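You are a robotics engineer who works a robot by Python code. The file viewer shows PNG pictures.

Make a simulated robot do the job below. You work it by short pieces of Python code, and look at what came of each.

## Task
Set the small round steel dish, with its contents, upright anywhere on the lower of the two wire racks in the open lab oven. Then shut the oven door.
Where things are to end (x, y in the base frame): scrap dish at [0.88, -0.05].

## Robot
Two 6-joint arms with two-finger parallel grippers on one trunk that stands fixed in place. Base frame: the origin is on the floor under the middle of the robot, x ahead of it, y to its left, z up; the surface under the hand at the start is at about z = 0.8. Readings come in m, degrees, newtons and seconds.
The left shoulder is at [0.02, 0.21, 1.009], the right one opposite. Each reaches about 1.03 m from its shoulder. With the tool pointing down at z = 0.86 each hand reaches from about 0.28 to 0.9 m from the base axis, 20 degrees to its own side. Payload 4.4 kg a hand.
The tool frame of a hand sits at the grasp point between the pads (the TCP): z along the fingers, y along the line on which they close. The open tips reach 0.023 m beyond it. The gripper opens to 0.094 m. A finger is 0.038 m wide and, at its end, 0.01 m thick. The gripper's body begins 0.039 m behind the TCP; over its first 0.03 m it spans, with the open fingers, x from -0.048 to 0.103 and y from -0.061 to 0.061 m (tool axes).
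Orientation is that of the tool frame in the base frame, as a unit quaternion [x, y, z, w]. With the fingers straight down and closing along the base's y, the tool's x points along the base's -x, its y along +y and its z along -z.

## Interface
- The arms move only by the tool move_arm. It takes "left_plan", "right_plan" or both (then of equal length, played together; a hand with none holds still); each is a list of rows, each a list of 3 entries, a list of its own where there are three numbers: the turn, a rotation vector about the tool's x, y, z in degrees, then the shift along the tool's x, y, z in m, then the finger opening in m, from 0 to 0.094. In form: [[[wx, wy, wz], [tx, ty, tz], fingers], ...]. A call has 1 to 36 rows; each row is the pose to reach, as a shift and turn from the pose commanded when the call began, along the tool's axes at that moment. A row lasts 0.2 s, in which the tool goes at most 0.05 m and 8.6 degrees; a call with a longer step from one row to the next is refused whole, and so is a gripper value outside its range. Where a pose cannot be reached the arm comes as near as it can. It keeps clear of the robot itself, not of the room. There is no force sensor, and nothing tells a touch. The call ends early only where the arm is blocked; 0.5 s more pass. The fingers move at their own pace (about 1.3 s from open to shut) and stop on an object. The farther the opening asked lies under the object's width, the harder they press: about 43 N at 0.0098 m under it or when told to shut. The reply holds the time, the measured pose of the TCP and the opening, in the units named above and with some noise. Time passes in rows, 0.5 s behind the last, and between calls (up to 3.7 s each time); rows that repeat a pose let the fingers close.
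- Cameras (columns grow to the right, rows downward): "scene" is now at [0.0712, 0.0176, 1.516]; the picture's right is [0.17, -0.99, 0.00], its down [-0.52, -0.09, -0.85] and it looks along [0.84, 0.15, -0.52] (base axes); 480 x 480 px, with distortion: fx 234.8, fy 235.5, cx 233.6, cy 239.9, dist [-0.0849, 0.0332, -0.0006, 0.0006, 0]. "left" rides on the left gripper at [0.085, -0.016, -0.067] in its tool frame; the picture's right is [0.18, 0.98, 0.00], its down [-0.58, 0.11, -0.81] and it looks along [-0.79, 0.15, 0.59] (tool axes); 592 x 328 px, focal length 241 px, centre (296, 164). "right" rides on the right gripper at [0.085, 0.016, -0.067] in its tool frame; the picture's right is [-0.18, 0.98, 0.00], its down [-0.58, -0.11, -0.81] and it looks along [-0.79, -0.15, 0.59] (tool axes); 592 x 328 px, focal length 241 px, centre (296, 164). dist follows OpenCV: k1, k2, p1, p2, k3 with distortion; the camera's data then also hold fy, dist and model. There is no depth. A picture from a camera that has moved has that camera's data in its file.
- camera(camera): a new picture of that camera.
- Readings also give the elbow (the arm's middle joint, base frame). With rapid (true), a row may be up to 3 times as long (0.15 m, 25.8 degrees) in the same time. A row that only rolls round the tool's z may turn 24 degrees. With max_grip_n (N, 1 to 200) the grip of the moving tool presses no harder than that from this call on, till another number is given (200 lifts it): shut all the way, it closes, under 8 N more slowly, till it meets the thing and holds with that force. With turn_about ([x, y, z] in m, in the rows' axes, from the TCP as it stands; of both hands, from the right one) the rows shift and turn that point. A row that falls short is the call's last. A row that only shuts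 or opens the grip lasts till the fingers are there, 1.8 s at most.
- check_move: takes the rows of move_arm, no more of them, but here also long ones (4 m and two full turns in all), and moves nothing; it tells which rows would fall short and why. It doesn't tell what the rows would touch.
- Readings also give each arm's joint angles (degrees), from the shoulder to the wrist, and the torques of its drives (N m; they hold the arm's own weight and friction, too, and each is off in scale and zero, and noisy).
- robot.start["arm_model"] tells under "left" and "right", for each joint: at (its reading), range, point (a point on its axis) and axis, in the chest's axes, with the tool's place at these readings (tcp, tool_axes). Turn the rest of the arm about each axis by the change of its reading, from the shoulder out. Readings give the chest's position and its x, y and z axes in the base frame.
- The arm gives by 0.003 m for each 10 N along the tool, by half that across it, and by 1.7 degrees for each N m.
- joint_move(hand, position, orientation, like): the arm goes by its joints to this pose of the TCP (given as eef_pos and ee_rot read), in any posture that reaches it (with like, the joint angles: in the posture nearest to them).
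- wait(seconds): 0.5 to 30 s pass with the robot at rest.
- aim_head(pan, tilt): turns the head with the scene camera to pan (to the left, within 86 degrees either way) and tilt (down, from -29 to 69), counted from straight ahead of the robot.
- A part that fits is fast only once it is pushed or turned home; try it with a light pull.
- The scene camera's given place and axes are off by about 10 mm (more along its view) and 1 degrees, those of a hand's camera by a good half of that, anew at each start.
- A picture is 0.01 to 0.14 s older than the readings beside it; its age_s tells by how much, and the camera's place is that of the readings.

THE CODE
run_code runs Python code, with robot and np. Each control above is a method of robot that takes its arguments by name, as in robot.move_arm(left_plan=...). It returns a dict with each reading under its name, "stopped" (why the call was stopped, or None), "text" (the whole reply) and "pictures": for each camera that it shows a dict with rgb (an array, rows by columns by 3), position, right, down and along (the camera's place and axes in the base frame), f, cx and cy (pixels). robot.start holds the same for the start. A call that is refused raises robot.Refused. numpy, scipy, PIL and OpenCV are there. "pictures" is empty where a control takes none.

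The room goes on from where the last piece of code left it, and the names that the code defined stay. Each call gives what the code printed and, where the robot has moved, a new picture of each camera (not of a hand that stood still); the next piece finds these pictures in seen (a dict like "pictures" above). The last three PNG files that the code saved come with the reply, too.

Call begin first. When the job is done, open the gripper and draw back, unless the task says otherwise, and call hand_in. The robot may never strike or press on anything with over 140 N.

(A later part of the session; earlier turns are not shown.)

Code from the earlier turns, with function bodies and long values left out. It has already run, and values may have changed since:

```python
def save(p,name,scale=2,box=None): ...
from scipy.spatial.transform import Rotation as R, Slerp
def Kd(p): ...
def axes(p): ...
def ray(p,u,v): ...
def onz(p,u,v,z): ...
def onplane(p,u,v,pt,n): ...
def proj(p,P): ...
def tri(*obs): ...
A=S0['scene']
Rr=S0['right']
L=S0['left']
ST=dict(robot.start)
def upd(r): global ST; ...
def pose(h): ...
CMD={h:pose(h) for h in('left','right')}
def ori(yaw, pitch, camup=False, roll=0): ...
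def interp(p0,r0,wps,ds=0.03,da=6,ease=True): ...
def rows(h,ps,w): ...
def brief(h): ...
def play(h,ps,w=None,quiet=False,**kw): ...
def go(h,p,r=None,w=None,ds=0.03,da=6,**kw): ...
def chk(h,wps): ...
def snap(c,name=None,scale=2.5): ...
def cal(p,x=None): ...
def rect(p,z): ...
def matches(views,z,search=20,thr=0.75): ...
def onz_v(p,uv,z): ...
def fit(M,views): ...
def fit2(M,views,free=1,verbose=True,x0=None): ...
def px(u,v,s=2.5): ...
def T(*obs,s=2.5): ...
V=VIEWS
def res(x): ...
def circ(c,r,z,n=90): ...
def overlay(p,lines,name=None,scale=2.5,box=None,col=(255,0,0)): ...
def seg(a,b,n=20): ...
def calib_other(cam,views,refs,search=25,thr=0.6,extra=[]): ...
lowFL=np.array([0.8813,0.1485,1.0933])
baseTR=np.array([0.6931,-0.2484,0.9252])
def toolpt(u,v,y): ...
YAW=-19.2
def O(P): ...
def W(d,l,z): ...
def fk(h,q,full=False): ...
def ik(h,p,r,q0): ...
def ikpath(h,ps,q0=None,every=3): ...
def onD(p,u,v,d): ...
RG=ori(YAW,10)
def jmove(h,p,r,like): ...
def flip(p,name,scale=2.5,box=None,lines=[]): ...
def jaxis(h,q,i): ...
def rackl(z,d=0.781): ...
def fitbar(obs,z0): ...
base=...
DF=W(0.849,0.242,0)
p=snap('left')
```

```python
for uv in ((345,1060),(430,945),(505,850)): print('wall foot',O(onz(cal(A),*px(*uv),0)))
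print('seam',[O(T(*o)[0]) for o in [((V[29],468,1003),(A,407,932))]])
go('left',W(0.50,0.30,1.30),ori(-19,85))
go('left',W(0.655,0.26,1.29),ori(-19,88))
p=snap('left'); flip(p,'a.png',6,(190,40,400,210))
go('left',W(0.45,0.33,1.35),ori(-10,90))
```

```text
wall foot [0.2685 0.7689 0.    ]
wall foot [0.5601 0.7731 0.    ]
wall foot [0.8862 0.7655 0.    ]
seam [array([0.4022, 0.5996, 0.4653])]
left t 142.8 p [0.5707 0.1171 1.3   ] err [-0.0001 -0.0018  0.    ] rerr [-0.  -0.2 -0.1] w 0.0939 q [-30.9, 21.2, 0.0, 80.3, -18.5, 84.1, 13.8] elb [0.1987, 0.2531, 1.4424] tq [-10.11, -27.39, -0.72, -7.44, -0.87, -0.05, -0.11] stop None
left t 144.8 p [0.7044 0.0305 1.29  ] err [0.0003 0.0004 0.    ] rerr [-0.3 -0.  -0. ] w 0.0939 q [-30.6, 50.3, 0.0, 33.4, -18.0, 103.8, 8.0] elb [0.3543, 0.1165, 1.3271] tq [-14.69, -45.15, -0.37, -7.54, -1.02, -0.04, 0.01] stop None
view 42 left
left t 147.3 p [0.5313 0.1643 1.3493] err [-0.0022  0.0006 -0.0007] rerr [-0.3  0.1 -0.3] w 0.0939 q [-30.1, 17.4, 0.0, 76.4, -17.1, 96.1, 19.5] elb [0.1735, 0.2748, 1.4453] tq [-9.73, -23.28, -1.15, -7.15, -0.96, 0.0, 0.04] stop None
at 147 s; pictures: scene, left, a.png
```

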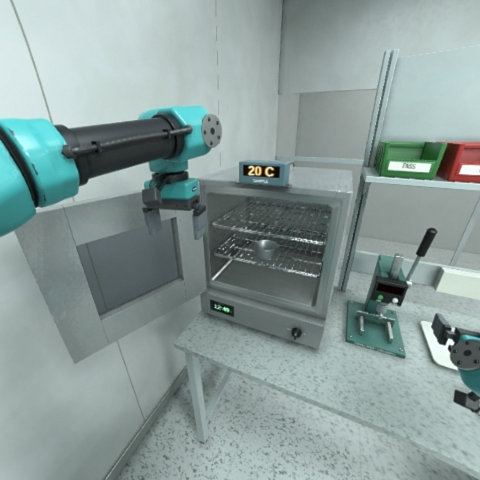

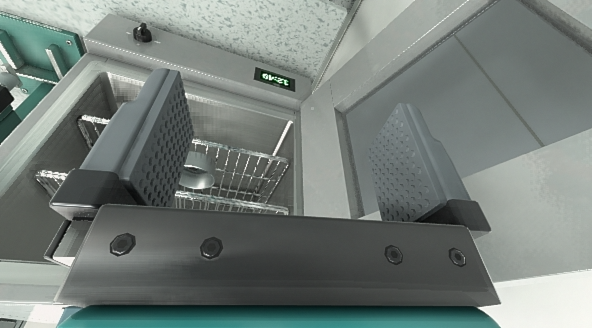

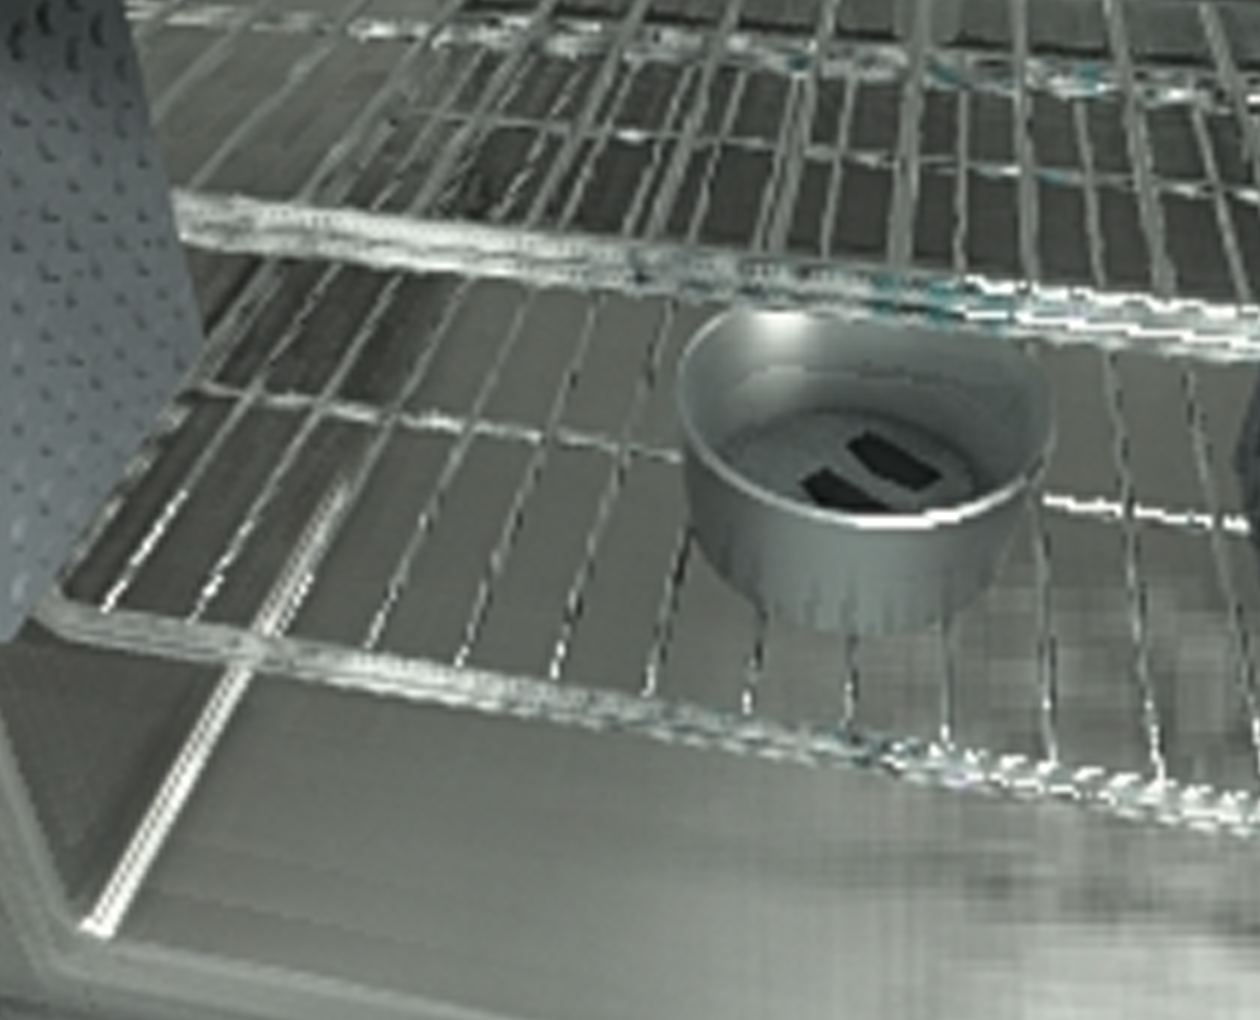

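```python
wp=[(W(0.36,0.40,1.46),ori(-25,85)),(W(0.33,0.60,1.46),ori(-42,88))]
ps=interp(*CMD['left'],wp); qs=ikpath('left',ps,every=4)
print(O(fk('left',qs[-1],True)[2]),O(jaxis('left',qs[-1],5))); chk('left',wp);
```

```text
0 [0.53  0.169 1.356] [-30.  17.   0.  76. -17.  97.  19.] dq1 
4 [0.492 0.227 1.423] [-29.  12.   0.  70. -18. 104.   5.] dq4 
8 [0.473 0.269 1.46 ] [-28.  10.   0.  65. -19. 109.  -5.] dq2 
12 [0.493 0.373 1.46 ] [-15.  13.   0.  54. -20. 113. -28.] dq6 
13 [0.498 0.401 1.46 ] [-12.  15.   0.  50. -20. 115. -35.] dq7 BAD
14 [0.504 0.43  1.46 ] [ -8.  17.   0.  45. -21. 117. -41.] dq7 BAD
15 [0.507 0.449 1.46 ] [ -6.  19.   0.  40. -22. 119. -46.] dq5 BAD
16 [0.509 0.458 1.46 ] [ -5.  20.   0.  38. -22. 120. -48.] dq3 BAD
[[-0.0304  0.1468  0.841 ]
 [-0.0505  0.2046  1.0087]
 [-0.0179  0.2593  1.1337]
 [ 0.0971  0.3917  1.413 ]
 [ 0.1626  0.4428  1.507 ]
 [ 0.3244  0.6023  1.6369]
 [ 0.3266  0.6014  1.5669]] [-0.432   0.9014 -0.0262]
left hand would fall short: row 2 (row 2: joint 5 at its end (1 is at the shoulder); short by 0.04 m and 4.0 degrees; no clear posture reaches the last pose from here; it does with the tool turned by [30.0, 2.0, 1.0] degrees about the base axes)
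at 147 s; pictures: scene
```

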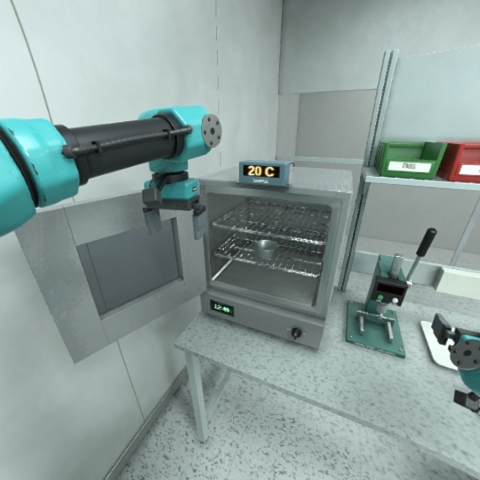

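```python
def dori(dyaw,zyaw,pitch):
    # tool z at (zyaw,pitch); tool x lies in the vertical door plane of heading dyaw
    y,p=np.radians([zyaw,pitch]); z=np.array([np.cos(y)*np.cos(p),np.sin(y)*np.cos(p),-np.sin(p)])
    n=np.array([-np.sin(np.radians(dyaw)),np.cos(np.radians(dyaw)),0]); x=np.cross(n,z); x/=np.linalg.norm(x)
    return R.from_matrix(np.array([x,np.cross(z,x),z]).T)
wp=[(W(0.36,0.40,1.44),dori(-30,-15,65)),(W(0.31,0.615,1.44),dori(-42,-12,62))]
ps=interp(*CMD['left'],wp); qs=ikpath('left',ps,every=4)
print(O(fk('left',qs[-1],True)[2]),O(jaxis('left',qs[-1],5))); r=chk('left',wp)
if 'every row' in r['text']:
    play('left',ps); p=snap('left'); flip(p,'a.png')
    upd(robot.aim_head(pan=35,tilt=20)); snap('scene','b.png')
```

```text
0 [0.53  0.169 1.355] [-30.  17.   0.  77. -18.  96.  19.] dq1 
4 [0.492 0.227 1.41 ] [-30.   5.   0.  82. -22.  86.   5.] dq4 
8 [0.472 0.268 1.44 ] [-28.  -0.   0.  83. -22.  81.  -5.] dq2 
12 [0.483 0.369 1.44 ] [-15.  -1.   0.  77. -19.  81. -24.] dq5 
16 [0.494 0.47  1.44 ] [ -1.   3.   0.  67. -13.  83. -44.] dq4 
17 [0.495 0.479 1.44 ] [ -0.   3.   0.  66. -12.  83. -45.] dq2 
[[-0.0304  0.1468  0.841 ]
 [-0.0505  0.2046  1.0087]
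 [-0.0585  0.2526  1.1403]
 [-0.0382  0.3772  1.445 ]
 [ 0.0433  0.4346  1.5212]
 [ 0.2276  0.6045  1.5963]
 [ 0.2602  0.6086  1.5345]] [-0.3935  0.9074 -0.1472]
every row is in reach
left t 151.3 p [0.4937 0.4785 1.4379] err [-0.0013 -0.0003 -0.0021] rerr [-0.  -0.1  0.1] w 0.0939 q [-0.1, 3.0, 0.0, 66.3, -12.3, 82.7, -45.2] elb [0.0829, 0.3683, 1.4443] tq [-6.48, -18.88, -0.91, -6.57, -0.89, -0.44, -0.03] stop None
view 43 left
view 44 scene
at 153 s; pictures: scene, left, a.png, b.png
```

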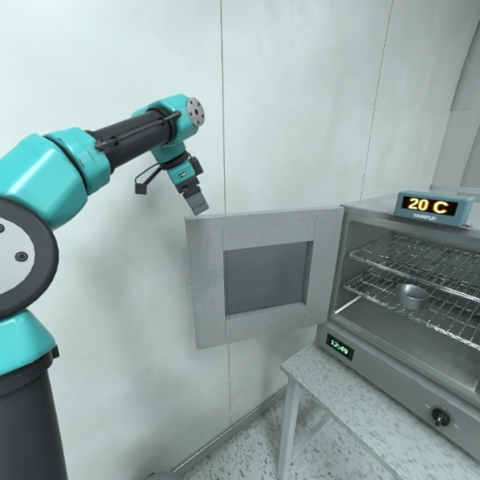

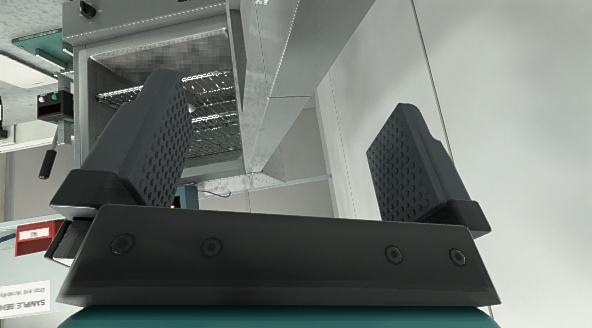

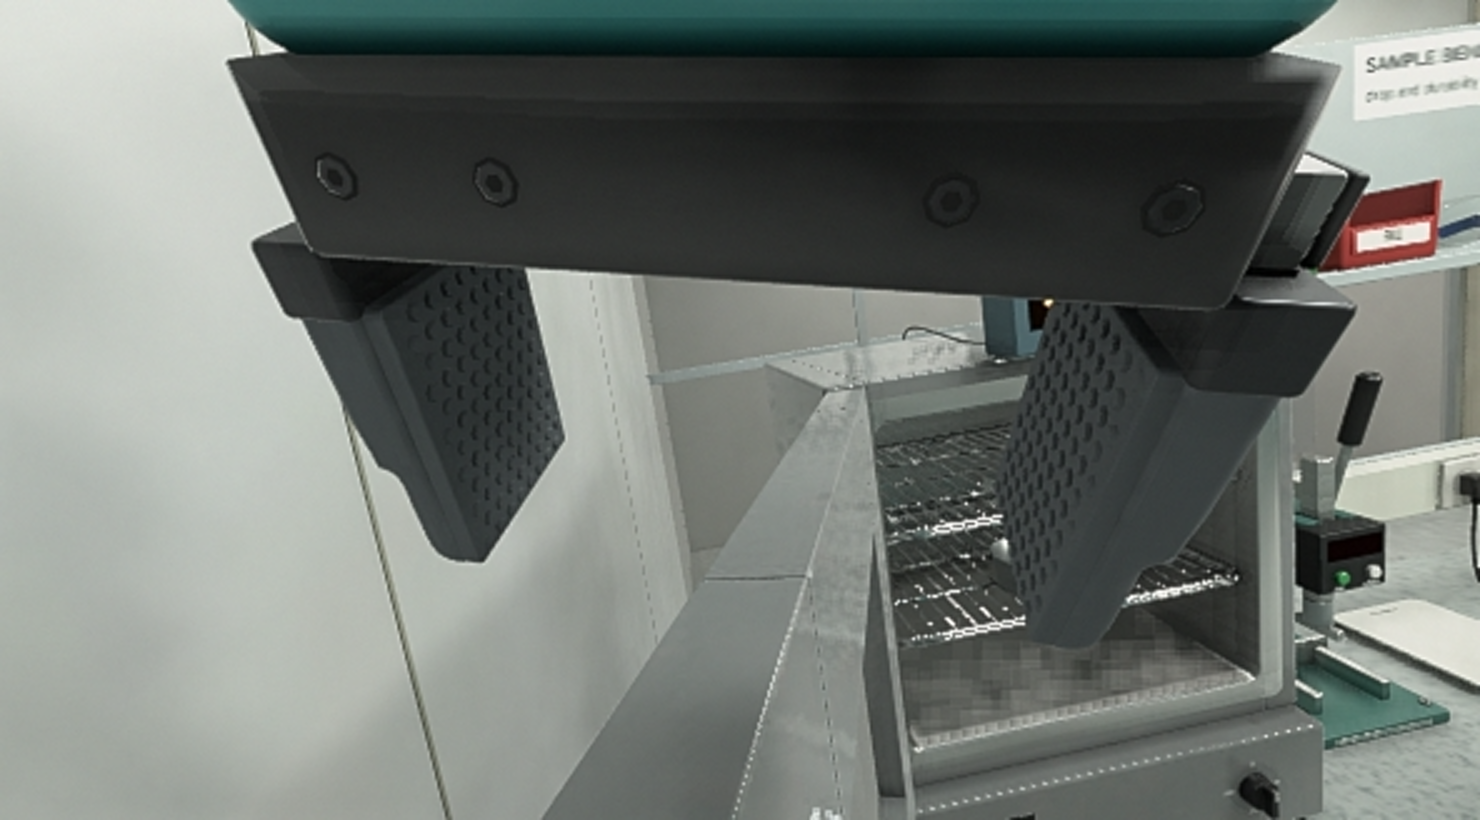

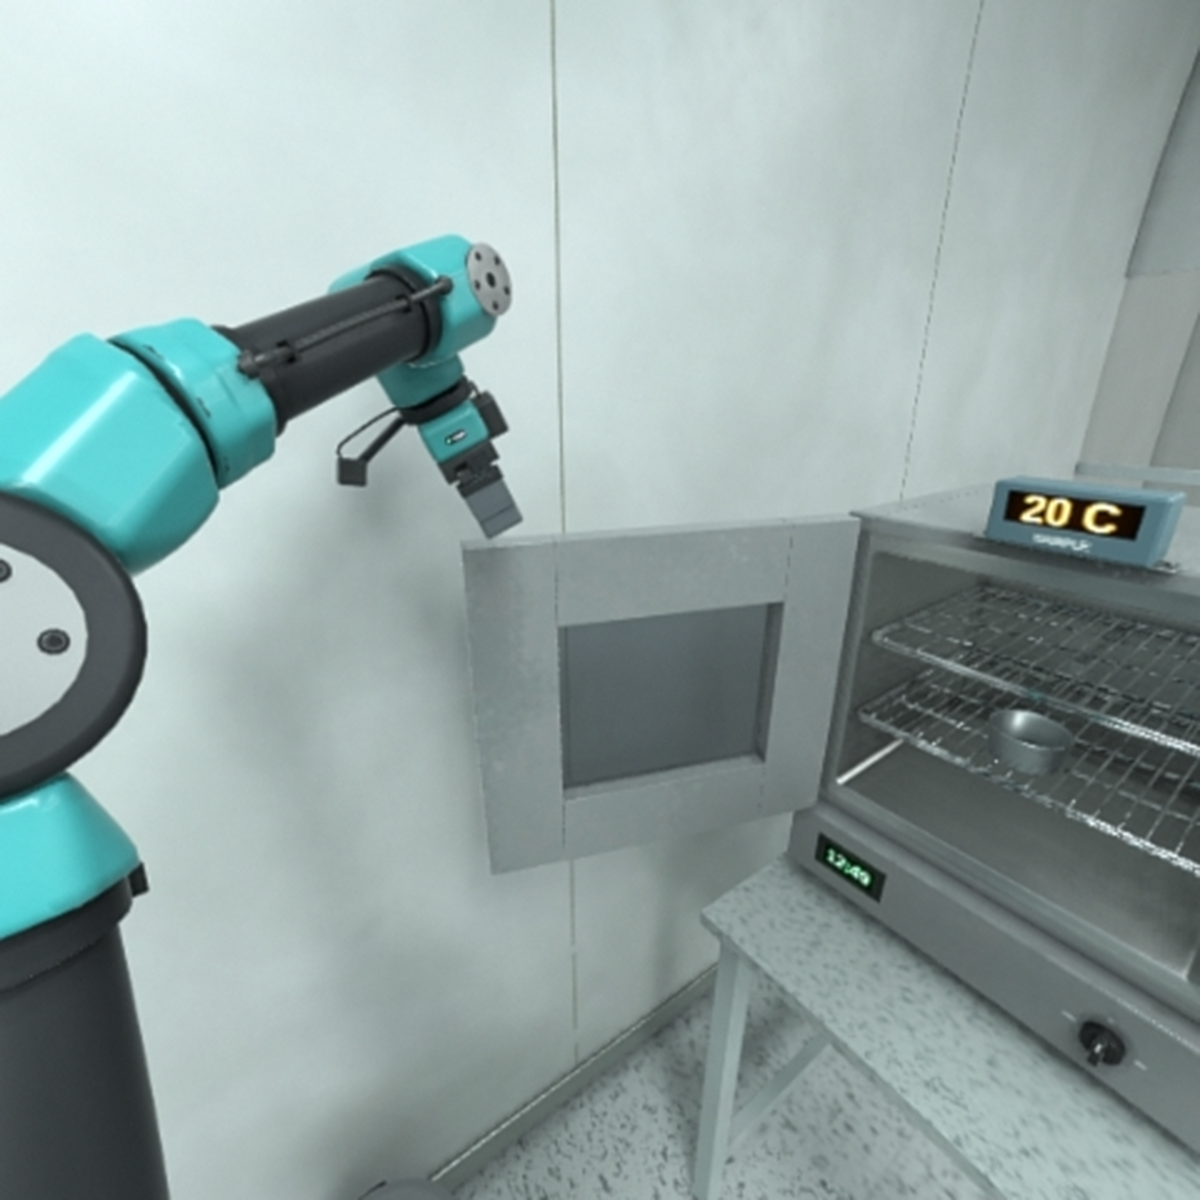

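```python
def fl(u,v): return 1479-u,819-v
X,e=T((V[43],*fl(807,575)),(V[44],555,542)); print('seam inner',O(X),e); zt=X[2]
for n,uv in (('seam in',(807,575)),('seam out',(706,579)),('near in',(733,815)),('near out',(545,815)),('hinge in',(863,388)),('hinge out',(824,393))):
    print(n,O(onz(cal(V[43]),*px(*fl(*uv)),zt)))
print('hinge top',O(T((V[43],*fl(863,388)),(V[44],860,519))[0]))
print('tip',O(onz(cal(V[44]),*px(463,548),zt)))
tp,tr=pose('left')
flg=[tp+tr.apply(seg([-.019,s*.047,.023],[.019,s*.047,.023],10)) for s in(-1,1)]+[tp+tr.apply(seg([xx,s*.047,.023],[xx,s*.047,-.03],10)) for s in(-1,1) for xx in(-.019,.019)]
flip(V[43],'a.png',2.5,None,flg)
# wall seam
o1,r1=ray(cal(V[44]),*px(560,400)); o2,r2=ray(cal(V[43]),*px(*fl(420,700)))
t=np.linalg.solve(np.c_[r1[:2],-r2[:2]],(o2-o1)[:2]); print('wall seam',O(o1+t[0]*r1))
```

```text
seam inner [0.378  0.5864 1.3794] [0.0022, 0.0022]
seam in [0.3832 0.5857 1.3794]
seam out [0.3954 0.6172 1.3794]
near in [0.2986 0.6183 1.3794]
near out [0.3086 0.6523 1.3794]
hinge in [0.7284 0.4542 1.3794]
hinge out [0.74   0.4874 1.3794]
hinge top [0.7419 0.45   1.3767]
tip [0.2866 0.6193 1.3794]
wall seam [0.5176 0.7792 1.5162]
at 153 s; pictures: a.png
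```

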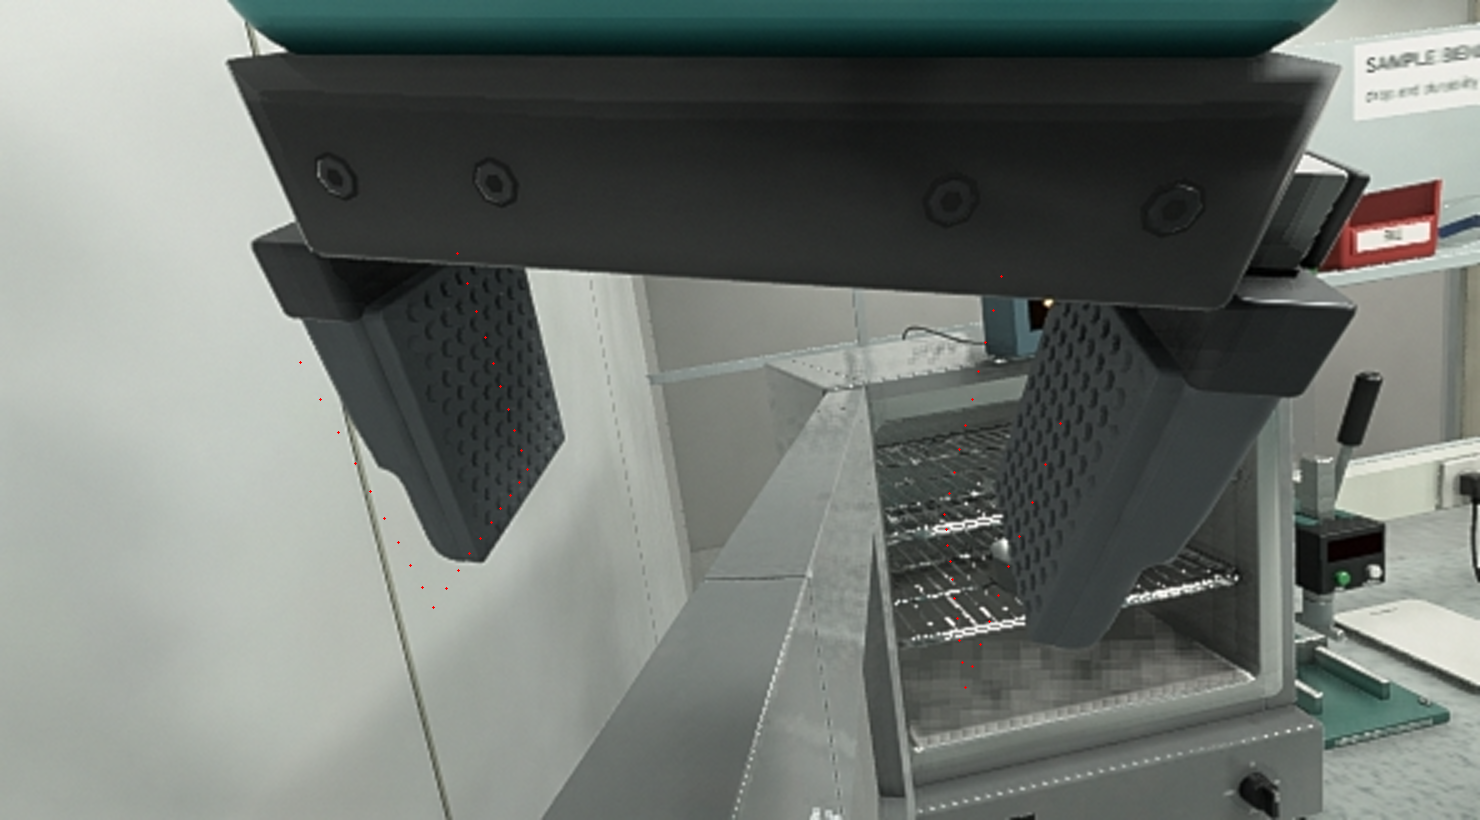

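```python
# fingertip corners in tool frame from the well-calibrated right camera
p=V[10]; tp,tr=p['tool']; 
for uv,s in (((500,272),-1),((578,384),-1),((995,185),1),((974,325),1)):
    print(tr.inv().apply(onplane(cal(p),*px(*uv),tp+tr.apply([0,s*.047,0]),tr.apply([0,1,0]))-tp))
p=V[43]; tp,tr=p['tool']
exl=[(p,tp+tr.apply(t),px(*uv)) for t,uv in (([.0185,.047,.0215],(996,258)),([-.0185,.047,.0215],(915,381)),([.0185,-.047,.0215],(448,178)),([-.0185,-.047,.0215],(485,330)))]*2
exl+=[(L,lowFL,px(597,455)),(L,baseTR,px(35,68)),(L,[0.6947,-0.1586,0.8589],px(228,50))]
calib_other('left',[L],[Rr,V[0]],extra=exl)
X,e=T((V[43],*fl(807,575)),(V[44],555,542)); print('seam inner',O(X),e); zt=X[2]
for n,uv in (('seam in',(807,575)),('seam out',(706,579)),('near in',(733,815)),('near out',(545,815)),('hinge in',(863,388)),('hinge out',(824,393))):
    print(n,O(onz(cal(V[43]),*px(*fl(*uv)),zt)))
print('hinge top',O(T((V[43],*fl(863,388)),(V[44],860,519))[0]))
print('tip',O(onz(cal(V[44]),*px(463,548),zt)))
print('oven TR',O(T((V[43],*fl(1292,398)),(V[29],1118,508))[0]))
```

```text
[ 0.0205 -0.047   0.0178]
[-0.016  -0.047   0.0185]
[0.0186 0.047  0.0203]
[-0.0175  0.047   0.0209]
left 140 [-0.362   0.1301  0.8111] [ 0.0015 -0.0001  0.006 ] 0.22913151556309025 [ 0.2 -1.1 -0.6  0.   0.1 -0.6  0.3  2.2  0.2 -1.1 -0.6  0.   0.1 -0.6
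  0.3  2.2 -3.1  0.3  2.6  0.3  0.5  0.5 -0.3  0.1  0.7  0.1 -0.   0.6]
left 130 [-0.3616  0.1261  0.8195] [ 0.0015 -0.0001  0.006 ] 0.22426876832201892 [ 0.2 -1.1 -0.6  0.   0.1 -0.6  0.3  2.2  0.2 -1.1 -0.6  0.   0.1 -0.6
  0.3  2.2 -3.1  0.3  2.6  0.4  0.5  0.6 -0.3  0.1  0.7  0.1 -0.   0.6]
seam inner [0.3831 0.5952 1.3753] [0.0006, 0.0006]
seam in [0.3845 0.595  1.3753]
seam out [0.3963 0.6264 1.3753]
near in [0.2992 0.6287 1.3753]
near out [0.309  0.6622 1.3753]
hinge in [0.7526 0.451  1.3753]
hinge out [0.7622 0.4863 1.3753]
hinge top [0.7469 0.4527 1.3756]
tip [0.2931 0.634  1.3753]
oven TR [ 0.7627 -0.0088  1.3314]
at 153 s; pictures: none, as the robot has not moved
```

```python
HG=np.array([0.753,0.478])
def dframe(al):
    a=np.radians(-91.5-al); u=np.array([np.cos(a),np.sin(a)]); n=np.array([np.sin(a),-np.cos(a)]); return u,n
def dpt(al,r,off,z):
    u,n=dframe(al); P=HG+r*u+off*n; return W(P[0],P[1],z)
def dyaw(al): return -91.5-al+180+YAW
def lpose(al,z=1.362,r=0.455):
    k=np.interp(al,[20,110],[-10,13])
    return dpt(al,r,-0.017,z), dori(dyaw(al),dyaw(al)+k,66)
print(O(lpose(110.2)[0]),dyaw(110.2), O(dpt(110.2,0.487,-0.034,0)))
als=np.arange(110.2,14,-5); qs=ikpath('left',[lpose(a) for a in als],every=2)
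for a,q in list(zip(als,qs))[::2]:
    pts=fk('left',q,True)[2]; arm=np.r_[seg(pts[1],pts[3]),seg(pts[3],pts[4]),seg(pts[4],pts[5])]
    door=np.array([dpt(a,r,o,z) for r in np.linspace(0,.49,10) for o in(-.034,0.05) for z in np.linspace(.93,1.375,10)])
    print(round(a),O(pts[5]).round(3),np.linalg.norm(arm[:,None]-door[None],axis=2).min().round(3))
```

```text
[0.324  0.6304 1.362 ] -40.89999999999999 [0.2879 0.6265 0.    ]
0 [0.513 0.489 1.362] [  6.   6.   0.  71.  -6.  81. -50.] dq7 
2 [0.469 0.423 1.362] [ -3.  -3.   0.  87. -12.  74. -30.] dq11 
4 [0.437 0.35  1.362] [-16.  -8.   0.  98. -20.  72.  -5.] dq13 
6 [0.418 0.273 1.362] [-29.  -9.   0. 105. -27.  73.  20.] dq13 
8 [0.413 0.194 1.362] [-40.  -6.   0. 107. -32.  75.  43.] dq11 
10 [0.422 0.115 1.362] [-48.   1.   0. 104. -34.  78.  61.] dq9 
12 [0.444 0.039 1.362] [-52.  10.   0.  98. -35.  81.  75.] dq7 
14 [ 0.479 -0.032  1.362] [-53.  21.   0.  87. -36.  85.  85.] dq6 
16 [ 0.526 -0.096  1.362] [-53.  33.   0.  71. -36.  91.  92.] dq9 
18 [ 0.583 -0.151  1.362] [-52.  49.   0.  44. -37. 102.  94.] dq16 
19 [ 0.615 -0.175  1.362] [-51.  62.   0.  18. -41. 111.  89.] dq26 BAD
110 [0.253 0.641 1.524] 0.153
100 [0.232 0.555 1.524] 0.153
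90 [0.226 0.467 1.524] 0.153
80 [0.235 0.378 1.524] 0.154
70 [0.259 0.293 1.524] 0.154
60 [0.297 0.213 1.524] 0.154
50 [0.348 0.14  1.524] 0.154
40 [0.411 0.077 1.524] 0.154
30 [0.483 0.026 1.524] 0.147
20 [ 0.563 -0.012  1.524] 0.13
at 153 s; pictures: none, as the robot has not moved
```

```python
go('left',*lpose(110.2,1.43),ds=0.015)
go('left',*lpose(110.2,1.39),ds=0.01)
p=snap('left'); flip(p,'a.png',2)
go('left',*lpose(110.2,1.364),ds=0.006)
p=snap('left'); flip(p,'b.png',2)
p=snap('scene'); save(p,'c.png',5,(110,120,290,280))
```

```text
left t 153.7 p [0.5138 0.4898 1.428 ] err [ 0.0005  0.001  -0.002 ] rerr [ 0.1 -0.2  0. ] w 0.0939 q [3.2, 9.5, 0.0, 55.7, -6.4, 93.0, -48.5] elb [0.1369, 0.3729, 1.433] tq [-8.09, -25.84, -0.86, -6.94, -0.7, -0.25, 0.01] stop None
left t 155.4 p [0.5119 0.4886 1.3892] err [-0.0014 -0.0002 -0.0008] rerr [-0.1 -0.2 -0. ] w 0.0939 q [5.1, 7.0, 0.0, 65.4, -5.8, 85.5, -49.4] elb [0.1167, 0.3765, 1.435] tq [-7.57, -24.25, -0.7, -6.95, -0.68, -0.33, -0.09] stop None
view 45 left
left t 157.0 p [0.5131 0.488  1.3639] err [-0.0002 -0.0008 -0.0001] rerr [-0.1 -0.3 -0. ] w 0.0939 q [6.2, 6.0, 0.0, 70.7, -5.4, 81.2, -50.0] elb [0.1089, 0.3765, 1.4358] tq [-7.77, -24.06, -0.75, -7.19, -0.73, -0.4, 0.04] stop None
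view 46 left
view 47 scene
at 157 s; pictures: scene, left, a.png, b.png, c.png
```

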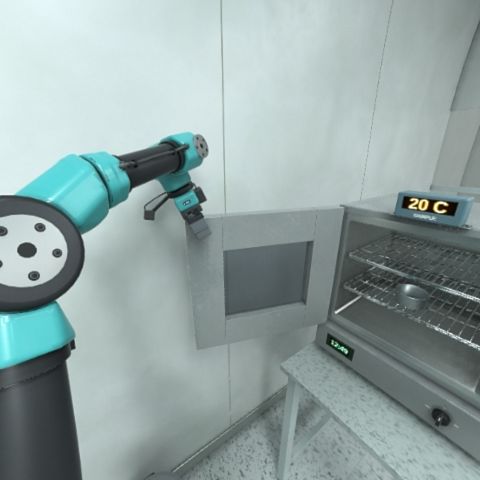

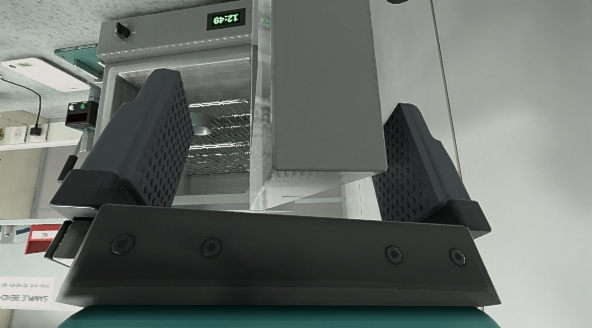

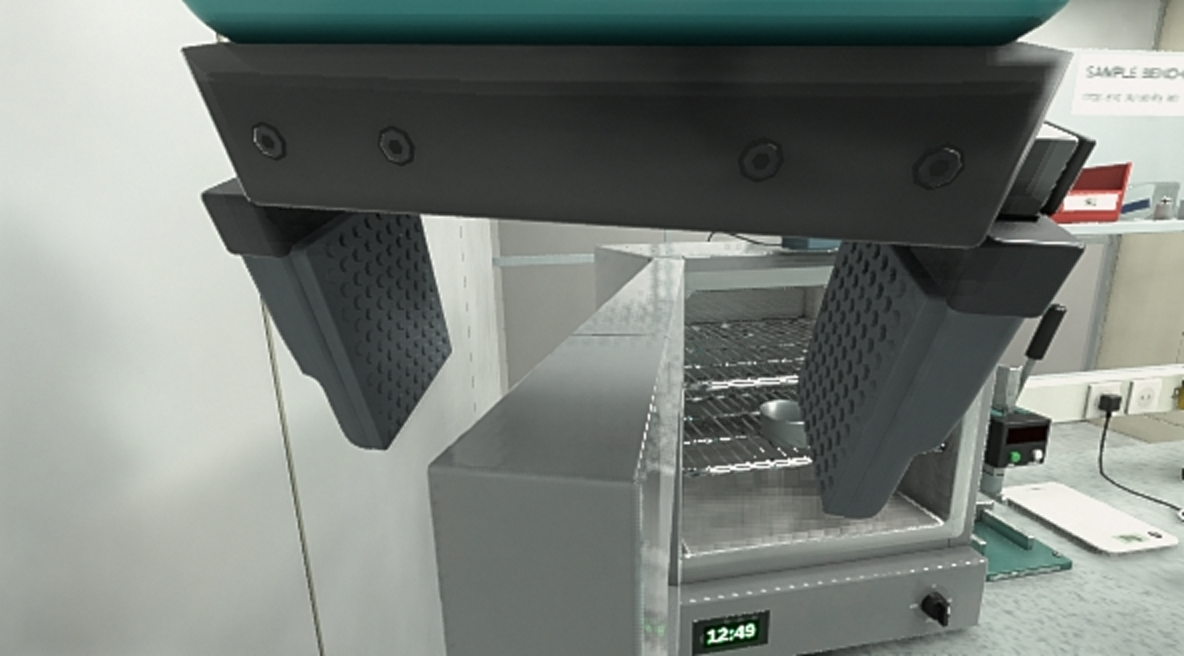

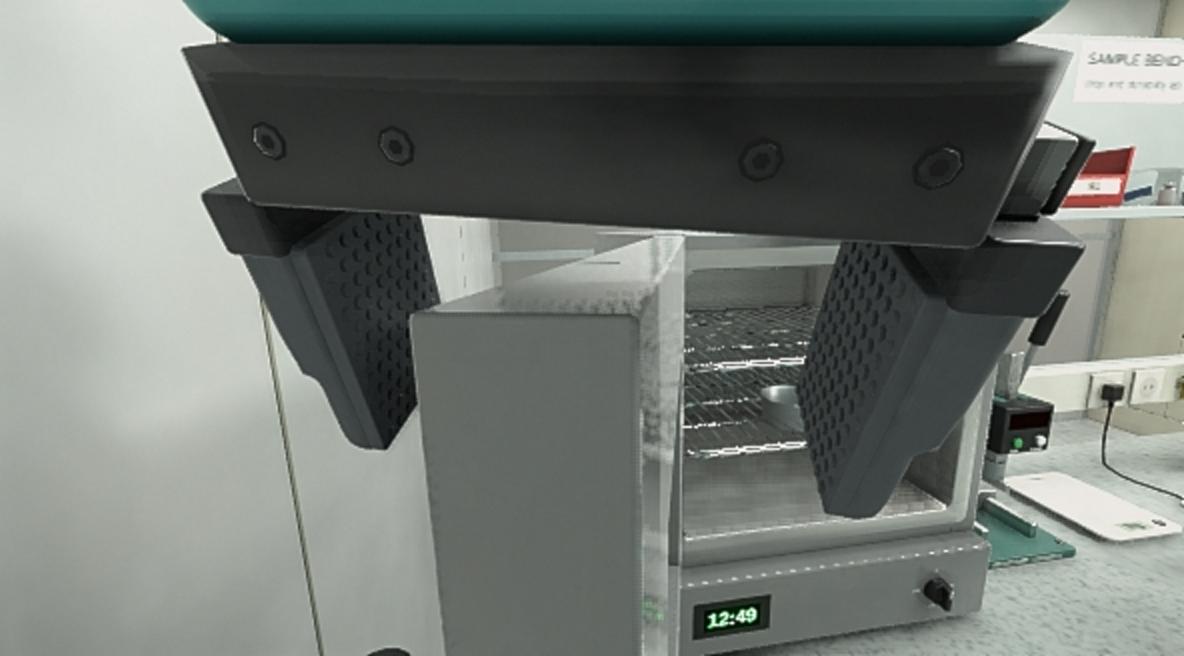

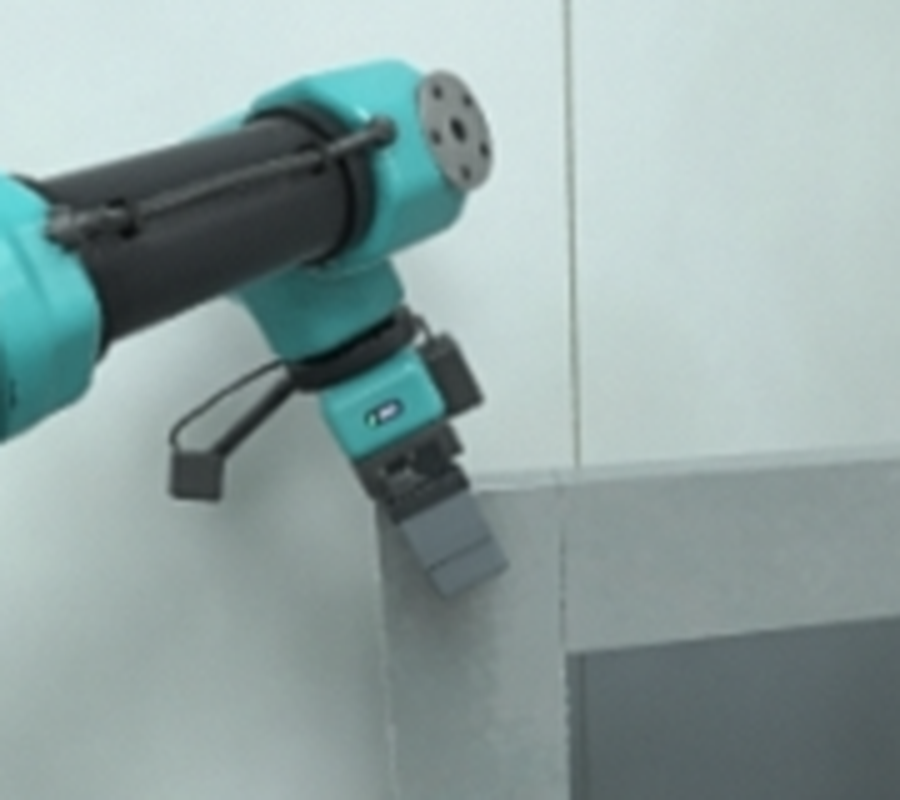

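```python
play('left',[CMD['left']]*3,w=0.058,max_grip_n=15)
def swing(a0,a1,step=1.5,z=1.364):
    n=int(np.ceil(abs(a1-a0)/step))+2; w=np.ones(n); w[0]=w[-1]=.33; w[1]=w[-2]=.67
    s=np.cumsum(w)/w.sum(); play('left',[lpose(a0+(a1-a0)*t,z) for t in s])
swing(110.2,104,0.8)
swing(104,90,1.3)
p=snap('left'); flip(p,'b.png',2)
```

```text
left t 160.0 p [0.5131 0.4879 1.3639] err [-0.0002 -0.0009 -0.0001] rerr [-0.1 -0.3 -0. ] w 0.0579 q [6.2, 6.0, 0.0, 70.8, -5.4, 81.1, -50.0] elb [0.1089, 0.3765, 1.4358] tq [-7.49, -23.93, -0.93, -7.1, -0.76, -0.3, -0.04] stop None
left t 162.5 p [0.4853 0.449  1.363 ] err [ 0.0007  0.0002 -0.001 ] rerr [0.1 0.1 0.2] w 0.0579 q [0.6, 0.2, 0.0, 80.9, -9.5, 76.8, -37.9] elb [0.0624, 0.3683, 1.4479] tq [-6.44, -18.2, -0.7, -7.49, -0.76, -0.21, 0.0] stop None
left t 165.3 p [0.436  0.3482 1.3631] err [-0.0007 -0.0005 -0.0009] rerr [ 0.1 -0.2 -0.3] w 0.058 q [-16.2, -8.6, 0.0, 97.9, -20.3, 72.1, -5.3] elb [-0.0089, 0.3771, 1.4471] tq [-4.22, -6.73, -1.34, -7.02, -0.91, -0.41, 0.0] stop None
view 48 left
at 165 s; pictures: scene, left, b.png
```

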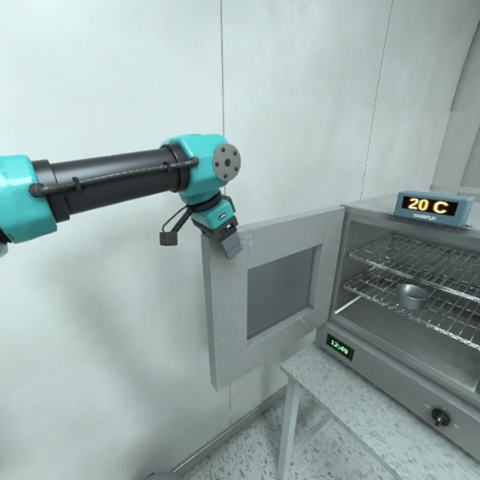

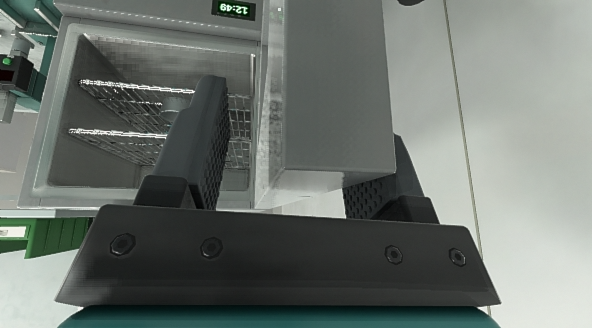

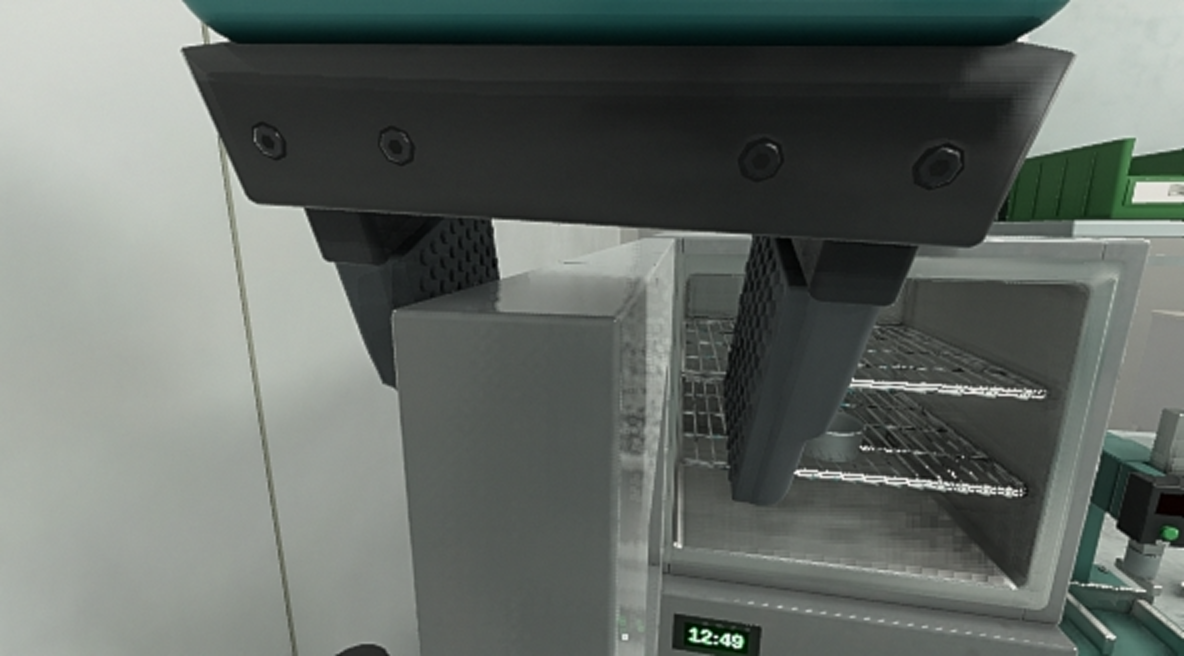

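```python
swing(90,70,1.6)
upd(robot.aim_head(pan=3,tilt=30))
swing(70,50,1.6)
p=snap('left'); flip(p,'b.png',2)
snap('scene','a.png');
```

```text
left t 168.6 p [0.4137 0.1927 1.3627] err [ 0.0006  0.0004 -0.0013] rerr [ 0.   0.1 -0.2] w 0.0579 q [-40.6, -5.9, 0.0, 106.4, -31.8, 75.5, 42.7] elb [0.0166, 0.3759, 1.4491] tq [-3.65, -3.58, -0.66, -7.93, -1.09, -0.28, -0.03] stop None
left t 173.3 p [0.4449 0.0372 1.3634] err [ 0.0004 -0.0001 -0.0006] rerr [ 0.2  0.1 -0.1] w 0.0582 q [-51.8, 10.3, 0.0, 97.1, -35.1, 81.1, 74.8] elb [0.0975, 0.2732, 1.4653] tq [-5.72, -14.8, -0.58, -7.82, -1.18, -0.17, -0.05] stop None
view 49 left
view 50 scene
at 173 s; pictures: scene, left, b.png, a.png
```

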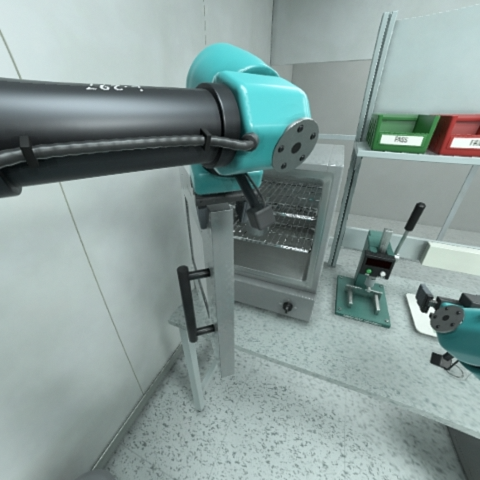

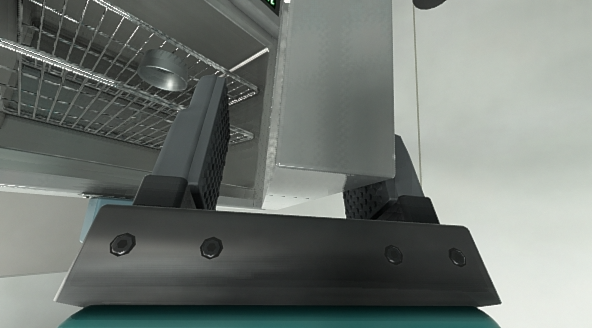

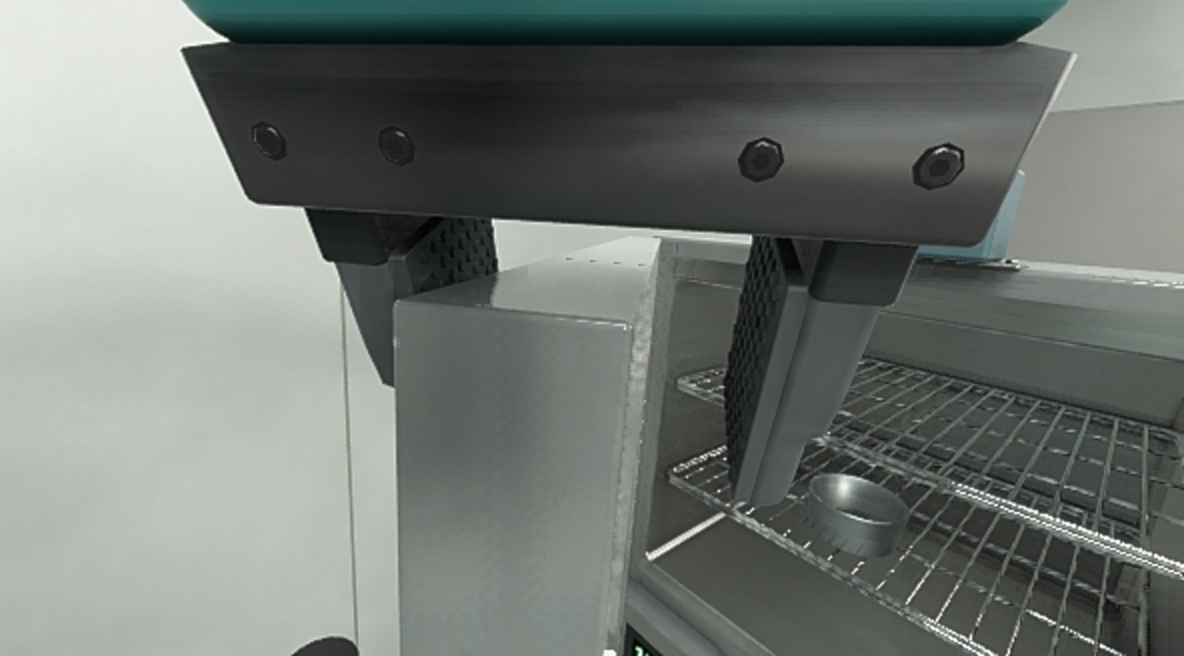

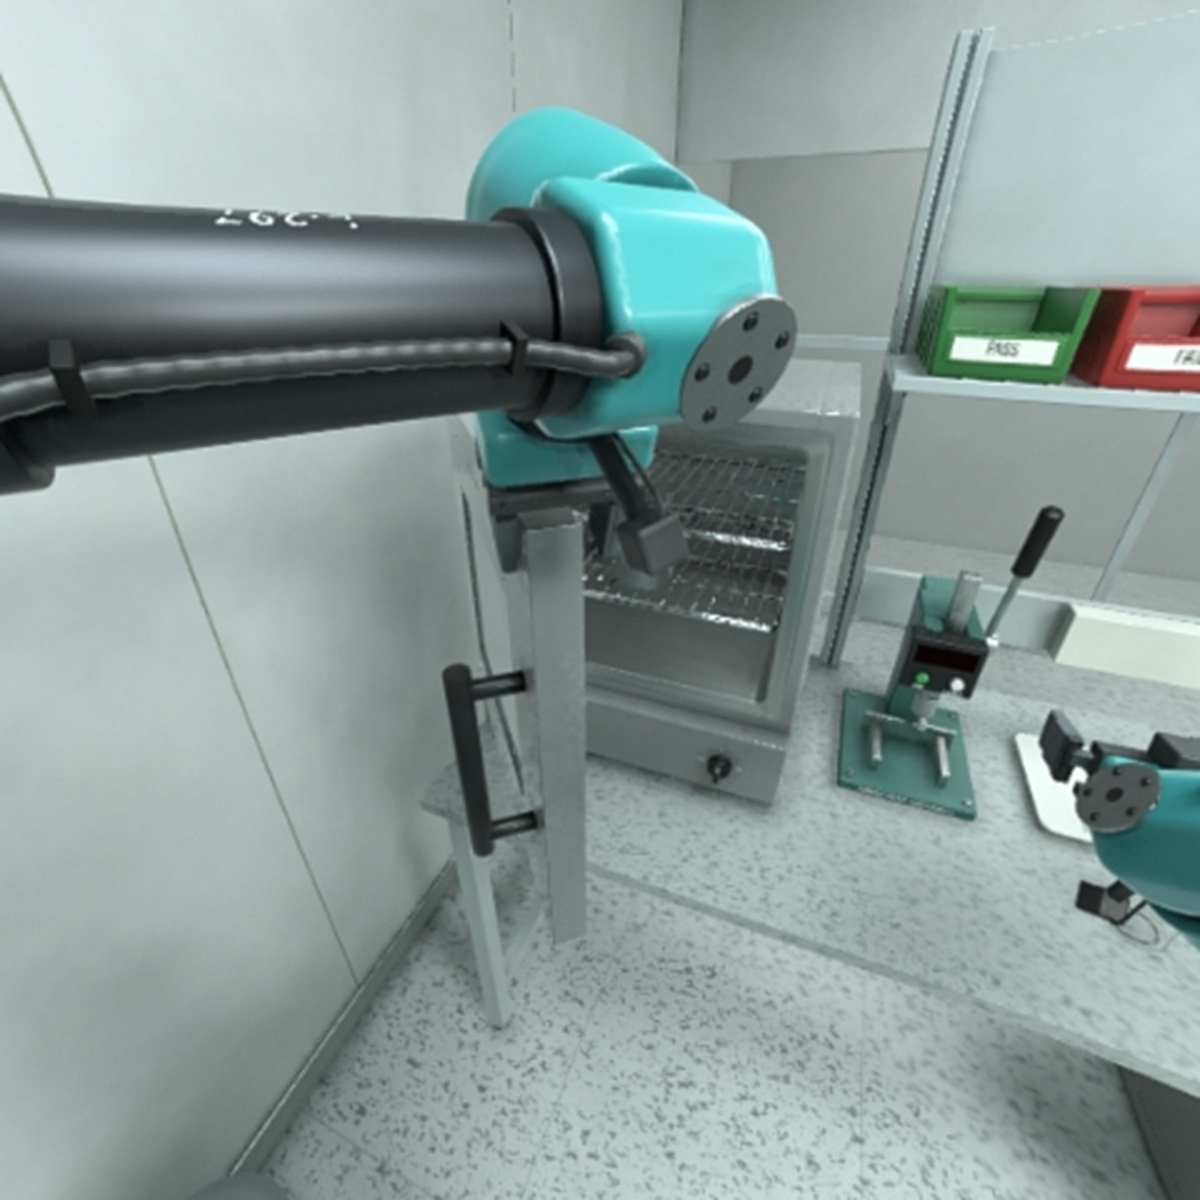

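```python
swing(50,25,1.5)
p=snap('left'); flip(p,'b.png',2)
play('left',[CMD['left']]*2,w=0.094)
go('left',*lpose(25,1.385,0.52),ds=0.012)
wp=[(dpt(25,0.53,0.06,1.41),lpose(25)[1]),(W(0.36,0.20,1.42),ori(0,70))]
ps=interp(*CMD['left'],wp); ikpath('left',ps,every=4); r=chk('left',wp)
```

```text
left t 177.4 p [ 0.5551 -0.1265  1.3647] err [ 0.0006 -0.0003  0.0007] rerr [0.1 0.1 0.1] w 0.0578 q [-52.7, 40.3, 0.0, 58.2, -36.1, 96.4, 93.4] elb [0.2227, 0.0739, 1.4095] tq [-9.78, -36.7, -1.25, -7.01, -1.26, -0.05, 0.01] stop None
view 51 left
left t 178.6 p [ 0.5551 -0.1263  1.3646] err [ 0.0006 -0.0001  0.0006] rerr [0.1 0.1 0.1] w 0.0936 q [-52.7, 40.3, 0.0, 58.3, -36.1, 96.3, 93.4] elb [0.2227, 0.0739, 1.4095] tq [-10.08, -35.98, -0.87, -7.19, -1.19, -0.02, -0.03] stop None
left t 180.5 p [ 0.5077 -0.172   1.3841] err [-0.0003 -0.0004 -0.0009] rerr [ 0.1  0.2 -0.1] w 0.0936 q [-58.2, 42.2, 0.0, 53.9, -34.9, 101.5, 96.4] elb [0.2047, 0.0422, 1.4083] tq [-8.07, -36.27, -0.69, -7.6, -1.23, 0.0, 0.0] stop None
0 [ 0.501 -0.166  1.388] [-58.  41.   0.  56. -35. 101.  97.] dq2 
4 [ 0.447 -0.123  1.41 ] [-61.  31.   0.  68. -34. 101. 101.] dq1 
8 [ 0.432 -0.051  1.414] [-59.  20.   0.  80. -33.  93.  84.] dq6 
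12 [0.411 0.046 1.419] [-55.   8.   0.  90. -29.  88.  59.] dq7 
14 [0.406 0.07  1.42 ] [-53.   5.   0.  91. -28.  87.  52.] dq2 
every row is in reach
at 181 s; pictures: scene, left, b.png
```

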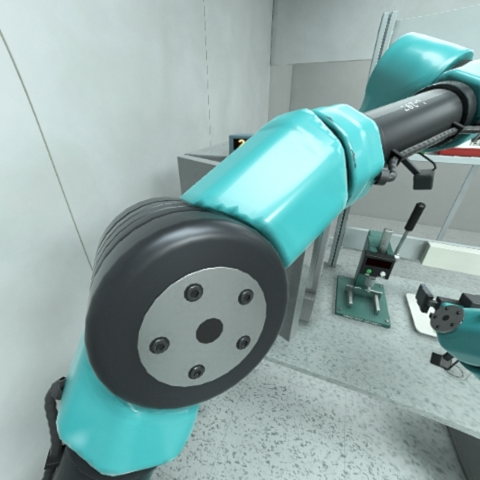

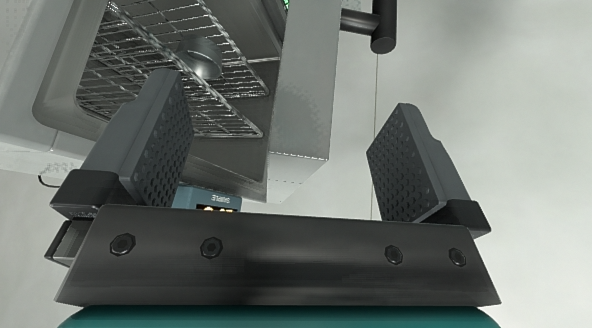

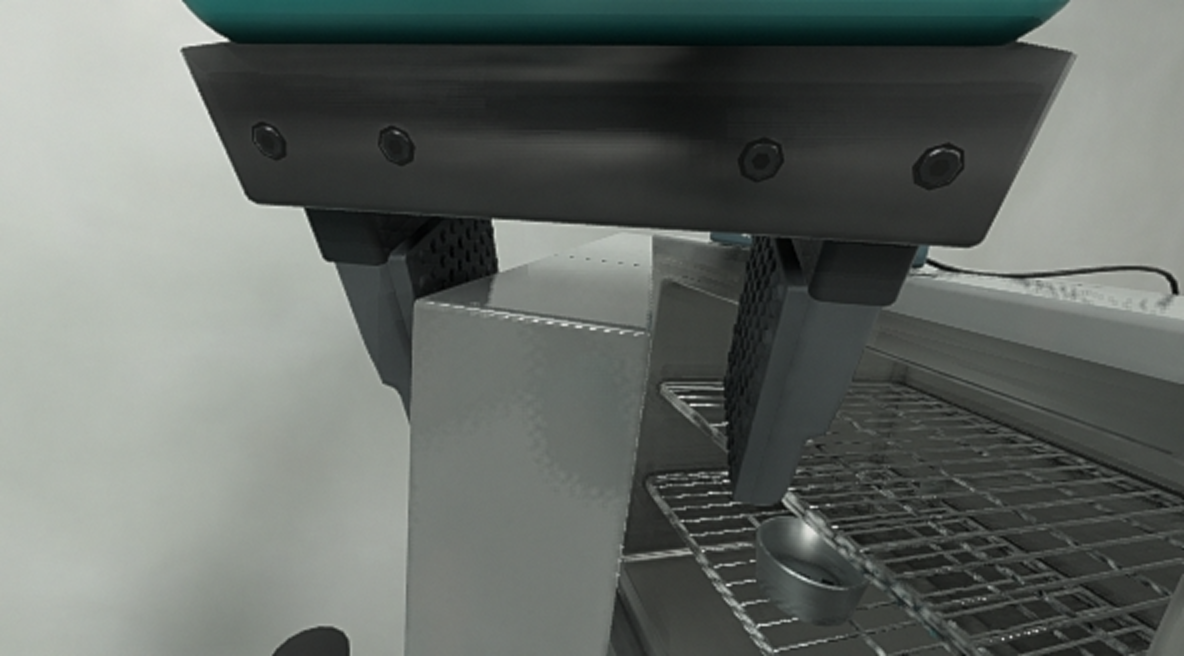

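```python
VL=snap('left')
play('left',ps)
go('left',W(0.36,0.42,1.30),ori(-35,75))
snap('left','b.png',2)
snap('scene','a.png');
```

```text
view 52 left
left t 184.0 p [0.4057 0.0704 1.4191] err [-0.     -0.0001 -0.0009] rerr [ 0.  -0.  -0.2] w 0.0936 q [-53.1, 5.0, 0.0, 91.4, -27.9, 87.3, 51.6] elb [0.0688, 0.3069, 1.466] tq [-5.11, -9.19, -0.97, -7.37, -1.12, -0.2, -0.04] stop None
left t 186.6 p [0.4762 0.2798 1.3009] err [-0.0019  0.0016  0.0009] rerr [-0.2 -0.1 -0. ] w 0.0936 q [-18.5, 0.4, 0.0, 98.6, -14.9, 73.2, -15.2] elb [0.0631, 0.359, 1.4526] tq [-7.06, -14.09, -0.9, -7.2, -0.91, -0.26, 0.03] stop None
view 53 left
view 54 scene
at 187 s; pictures: scene, left, b.png, a.png
```

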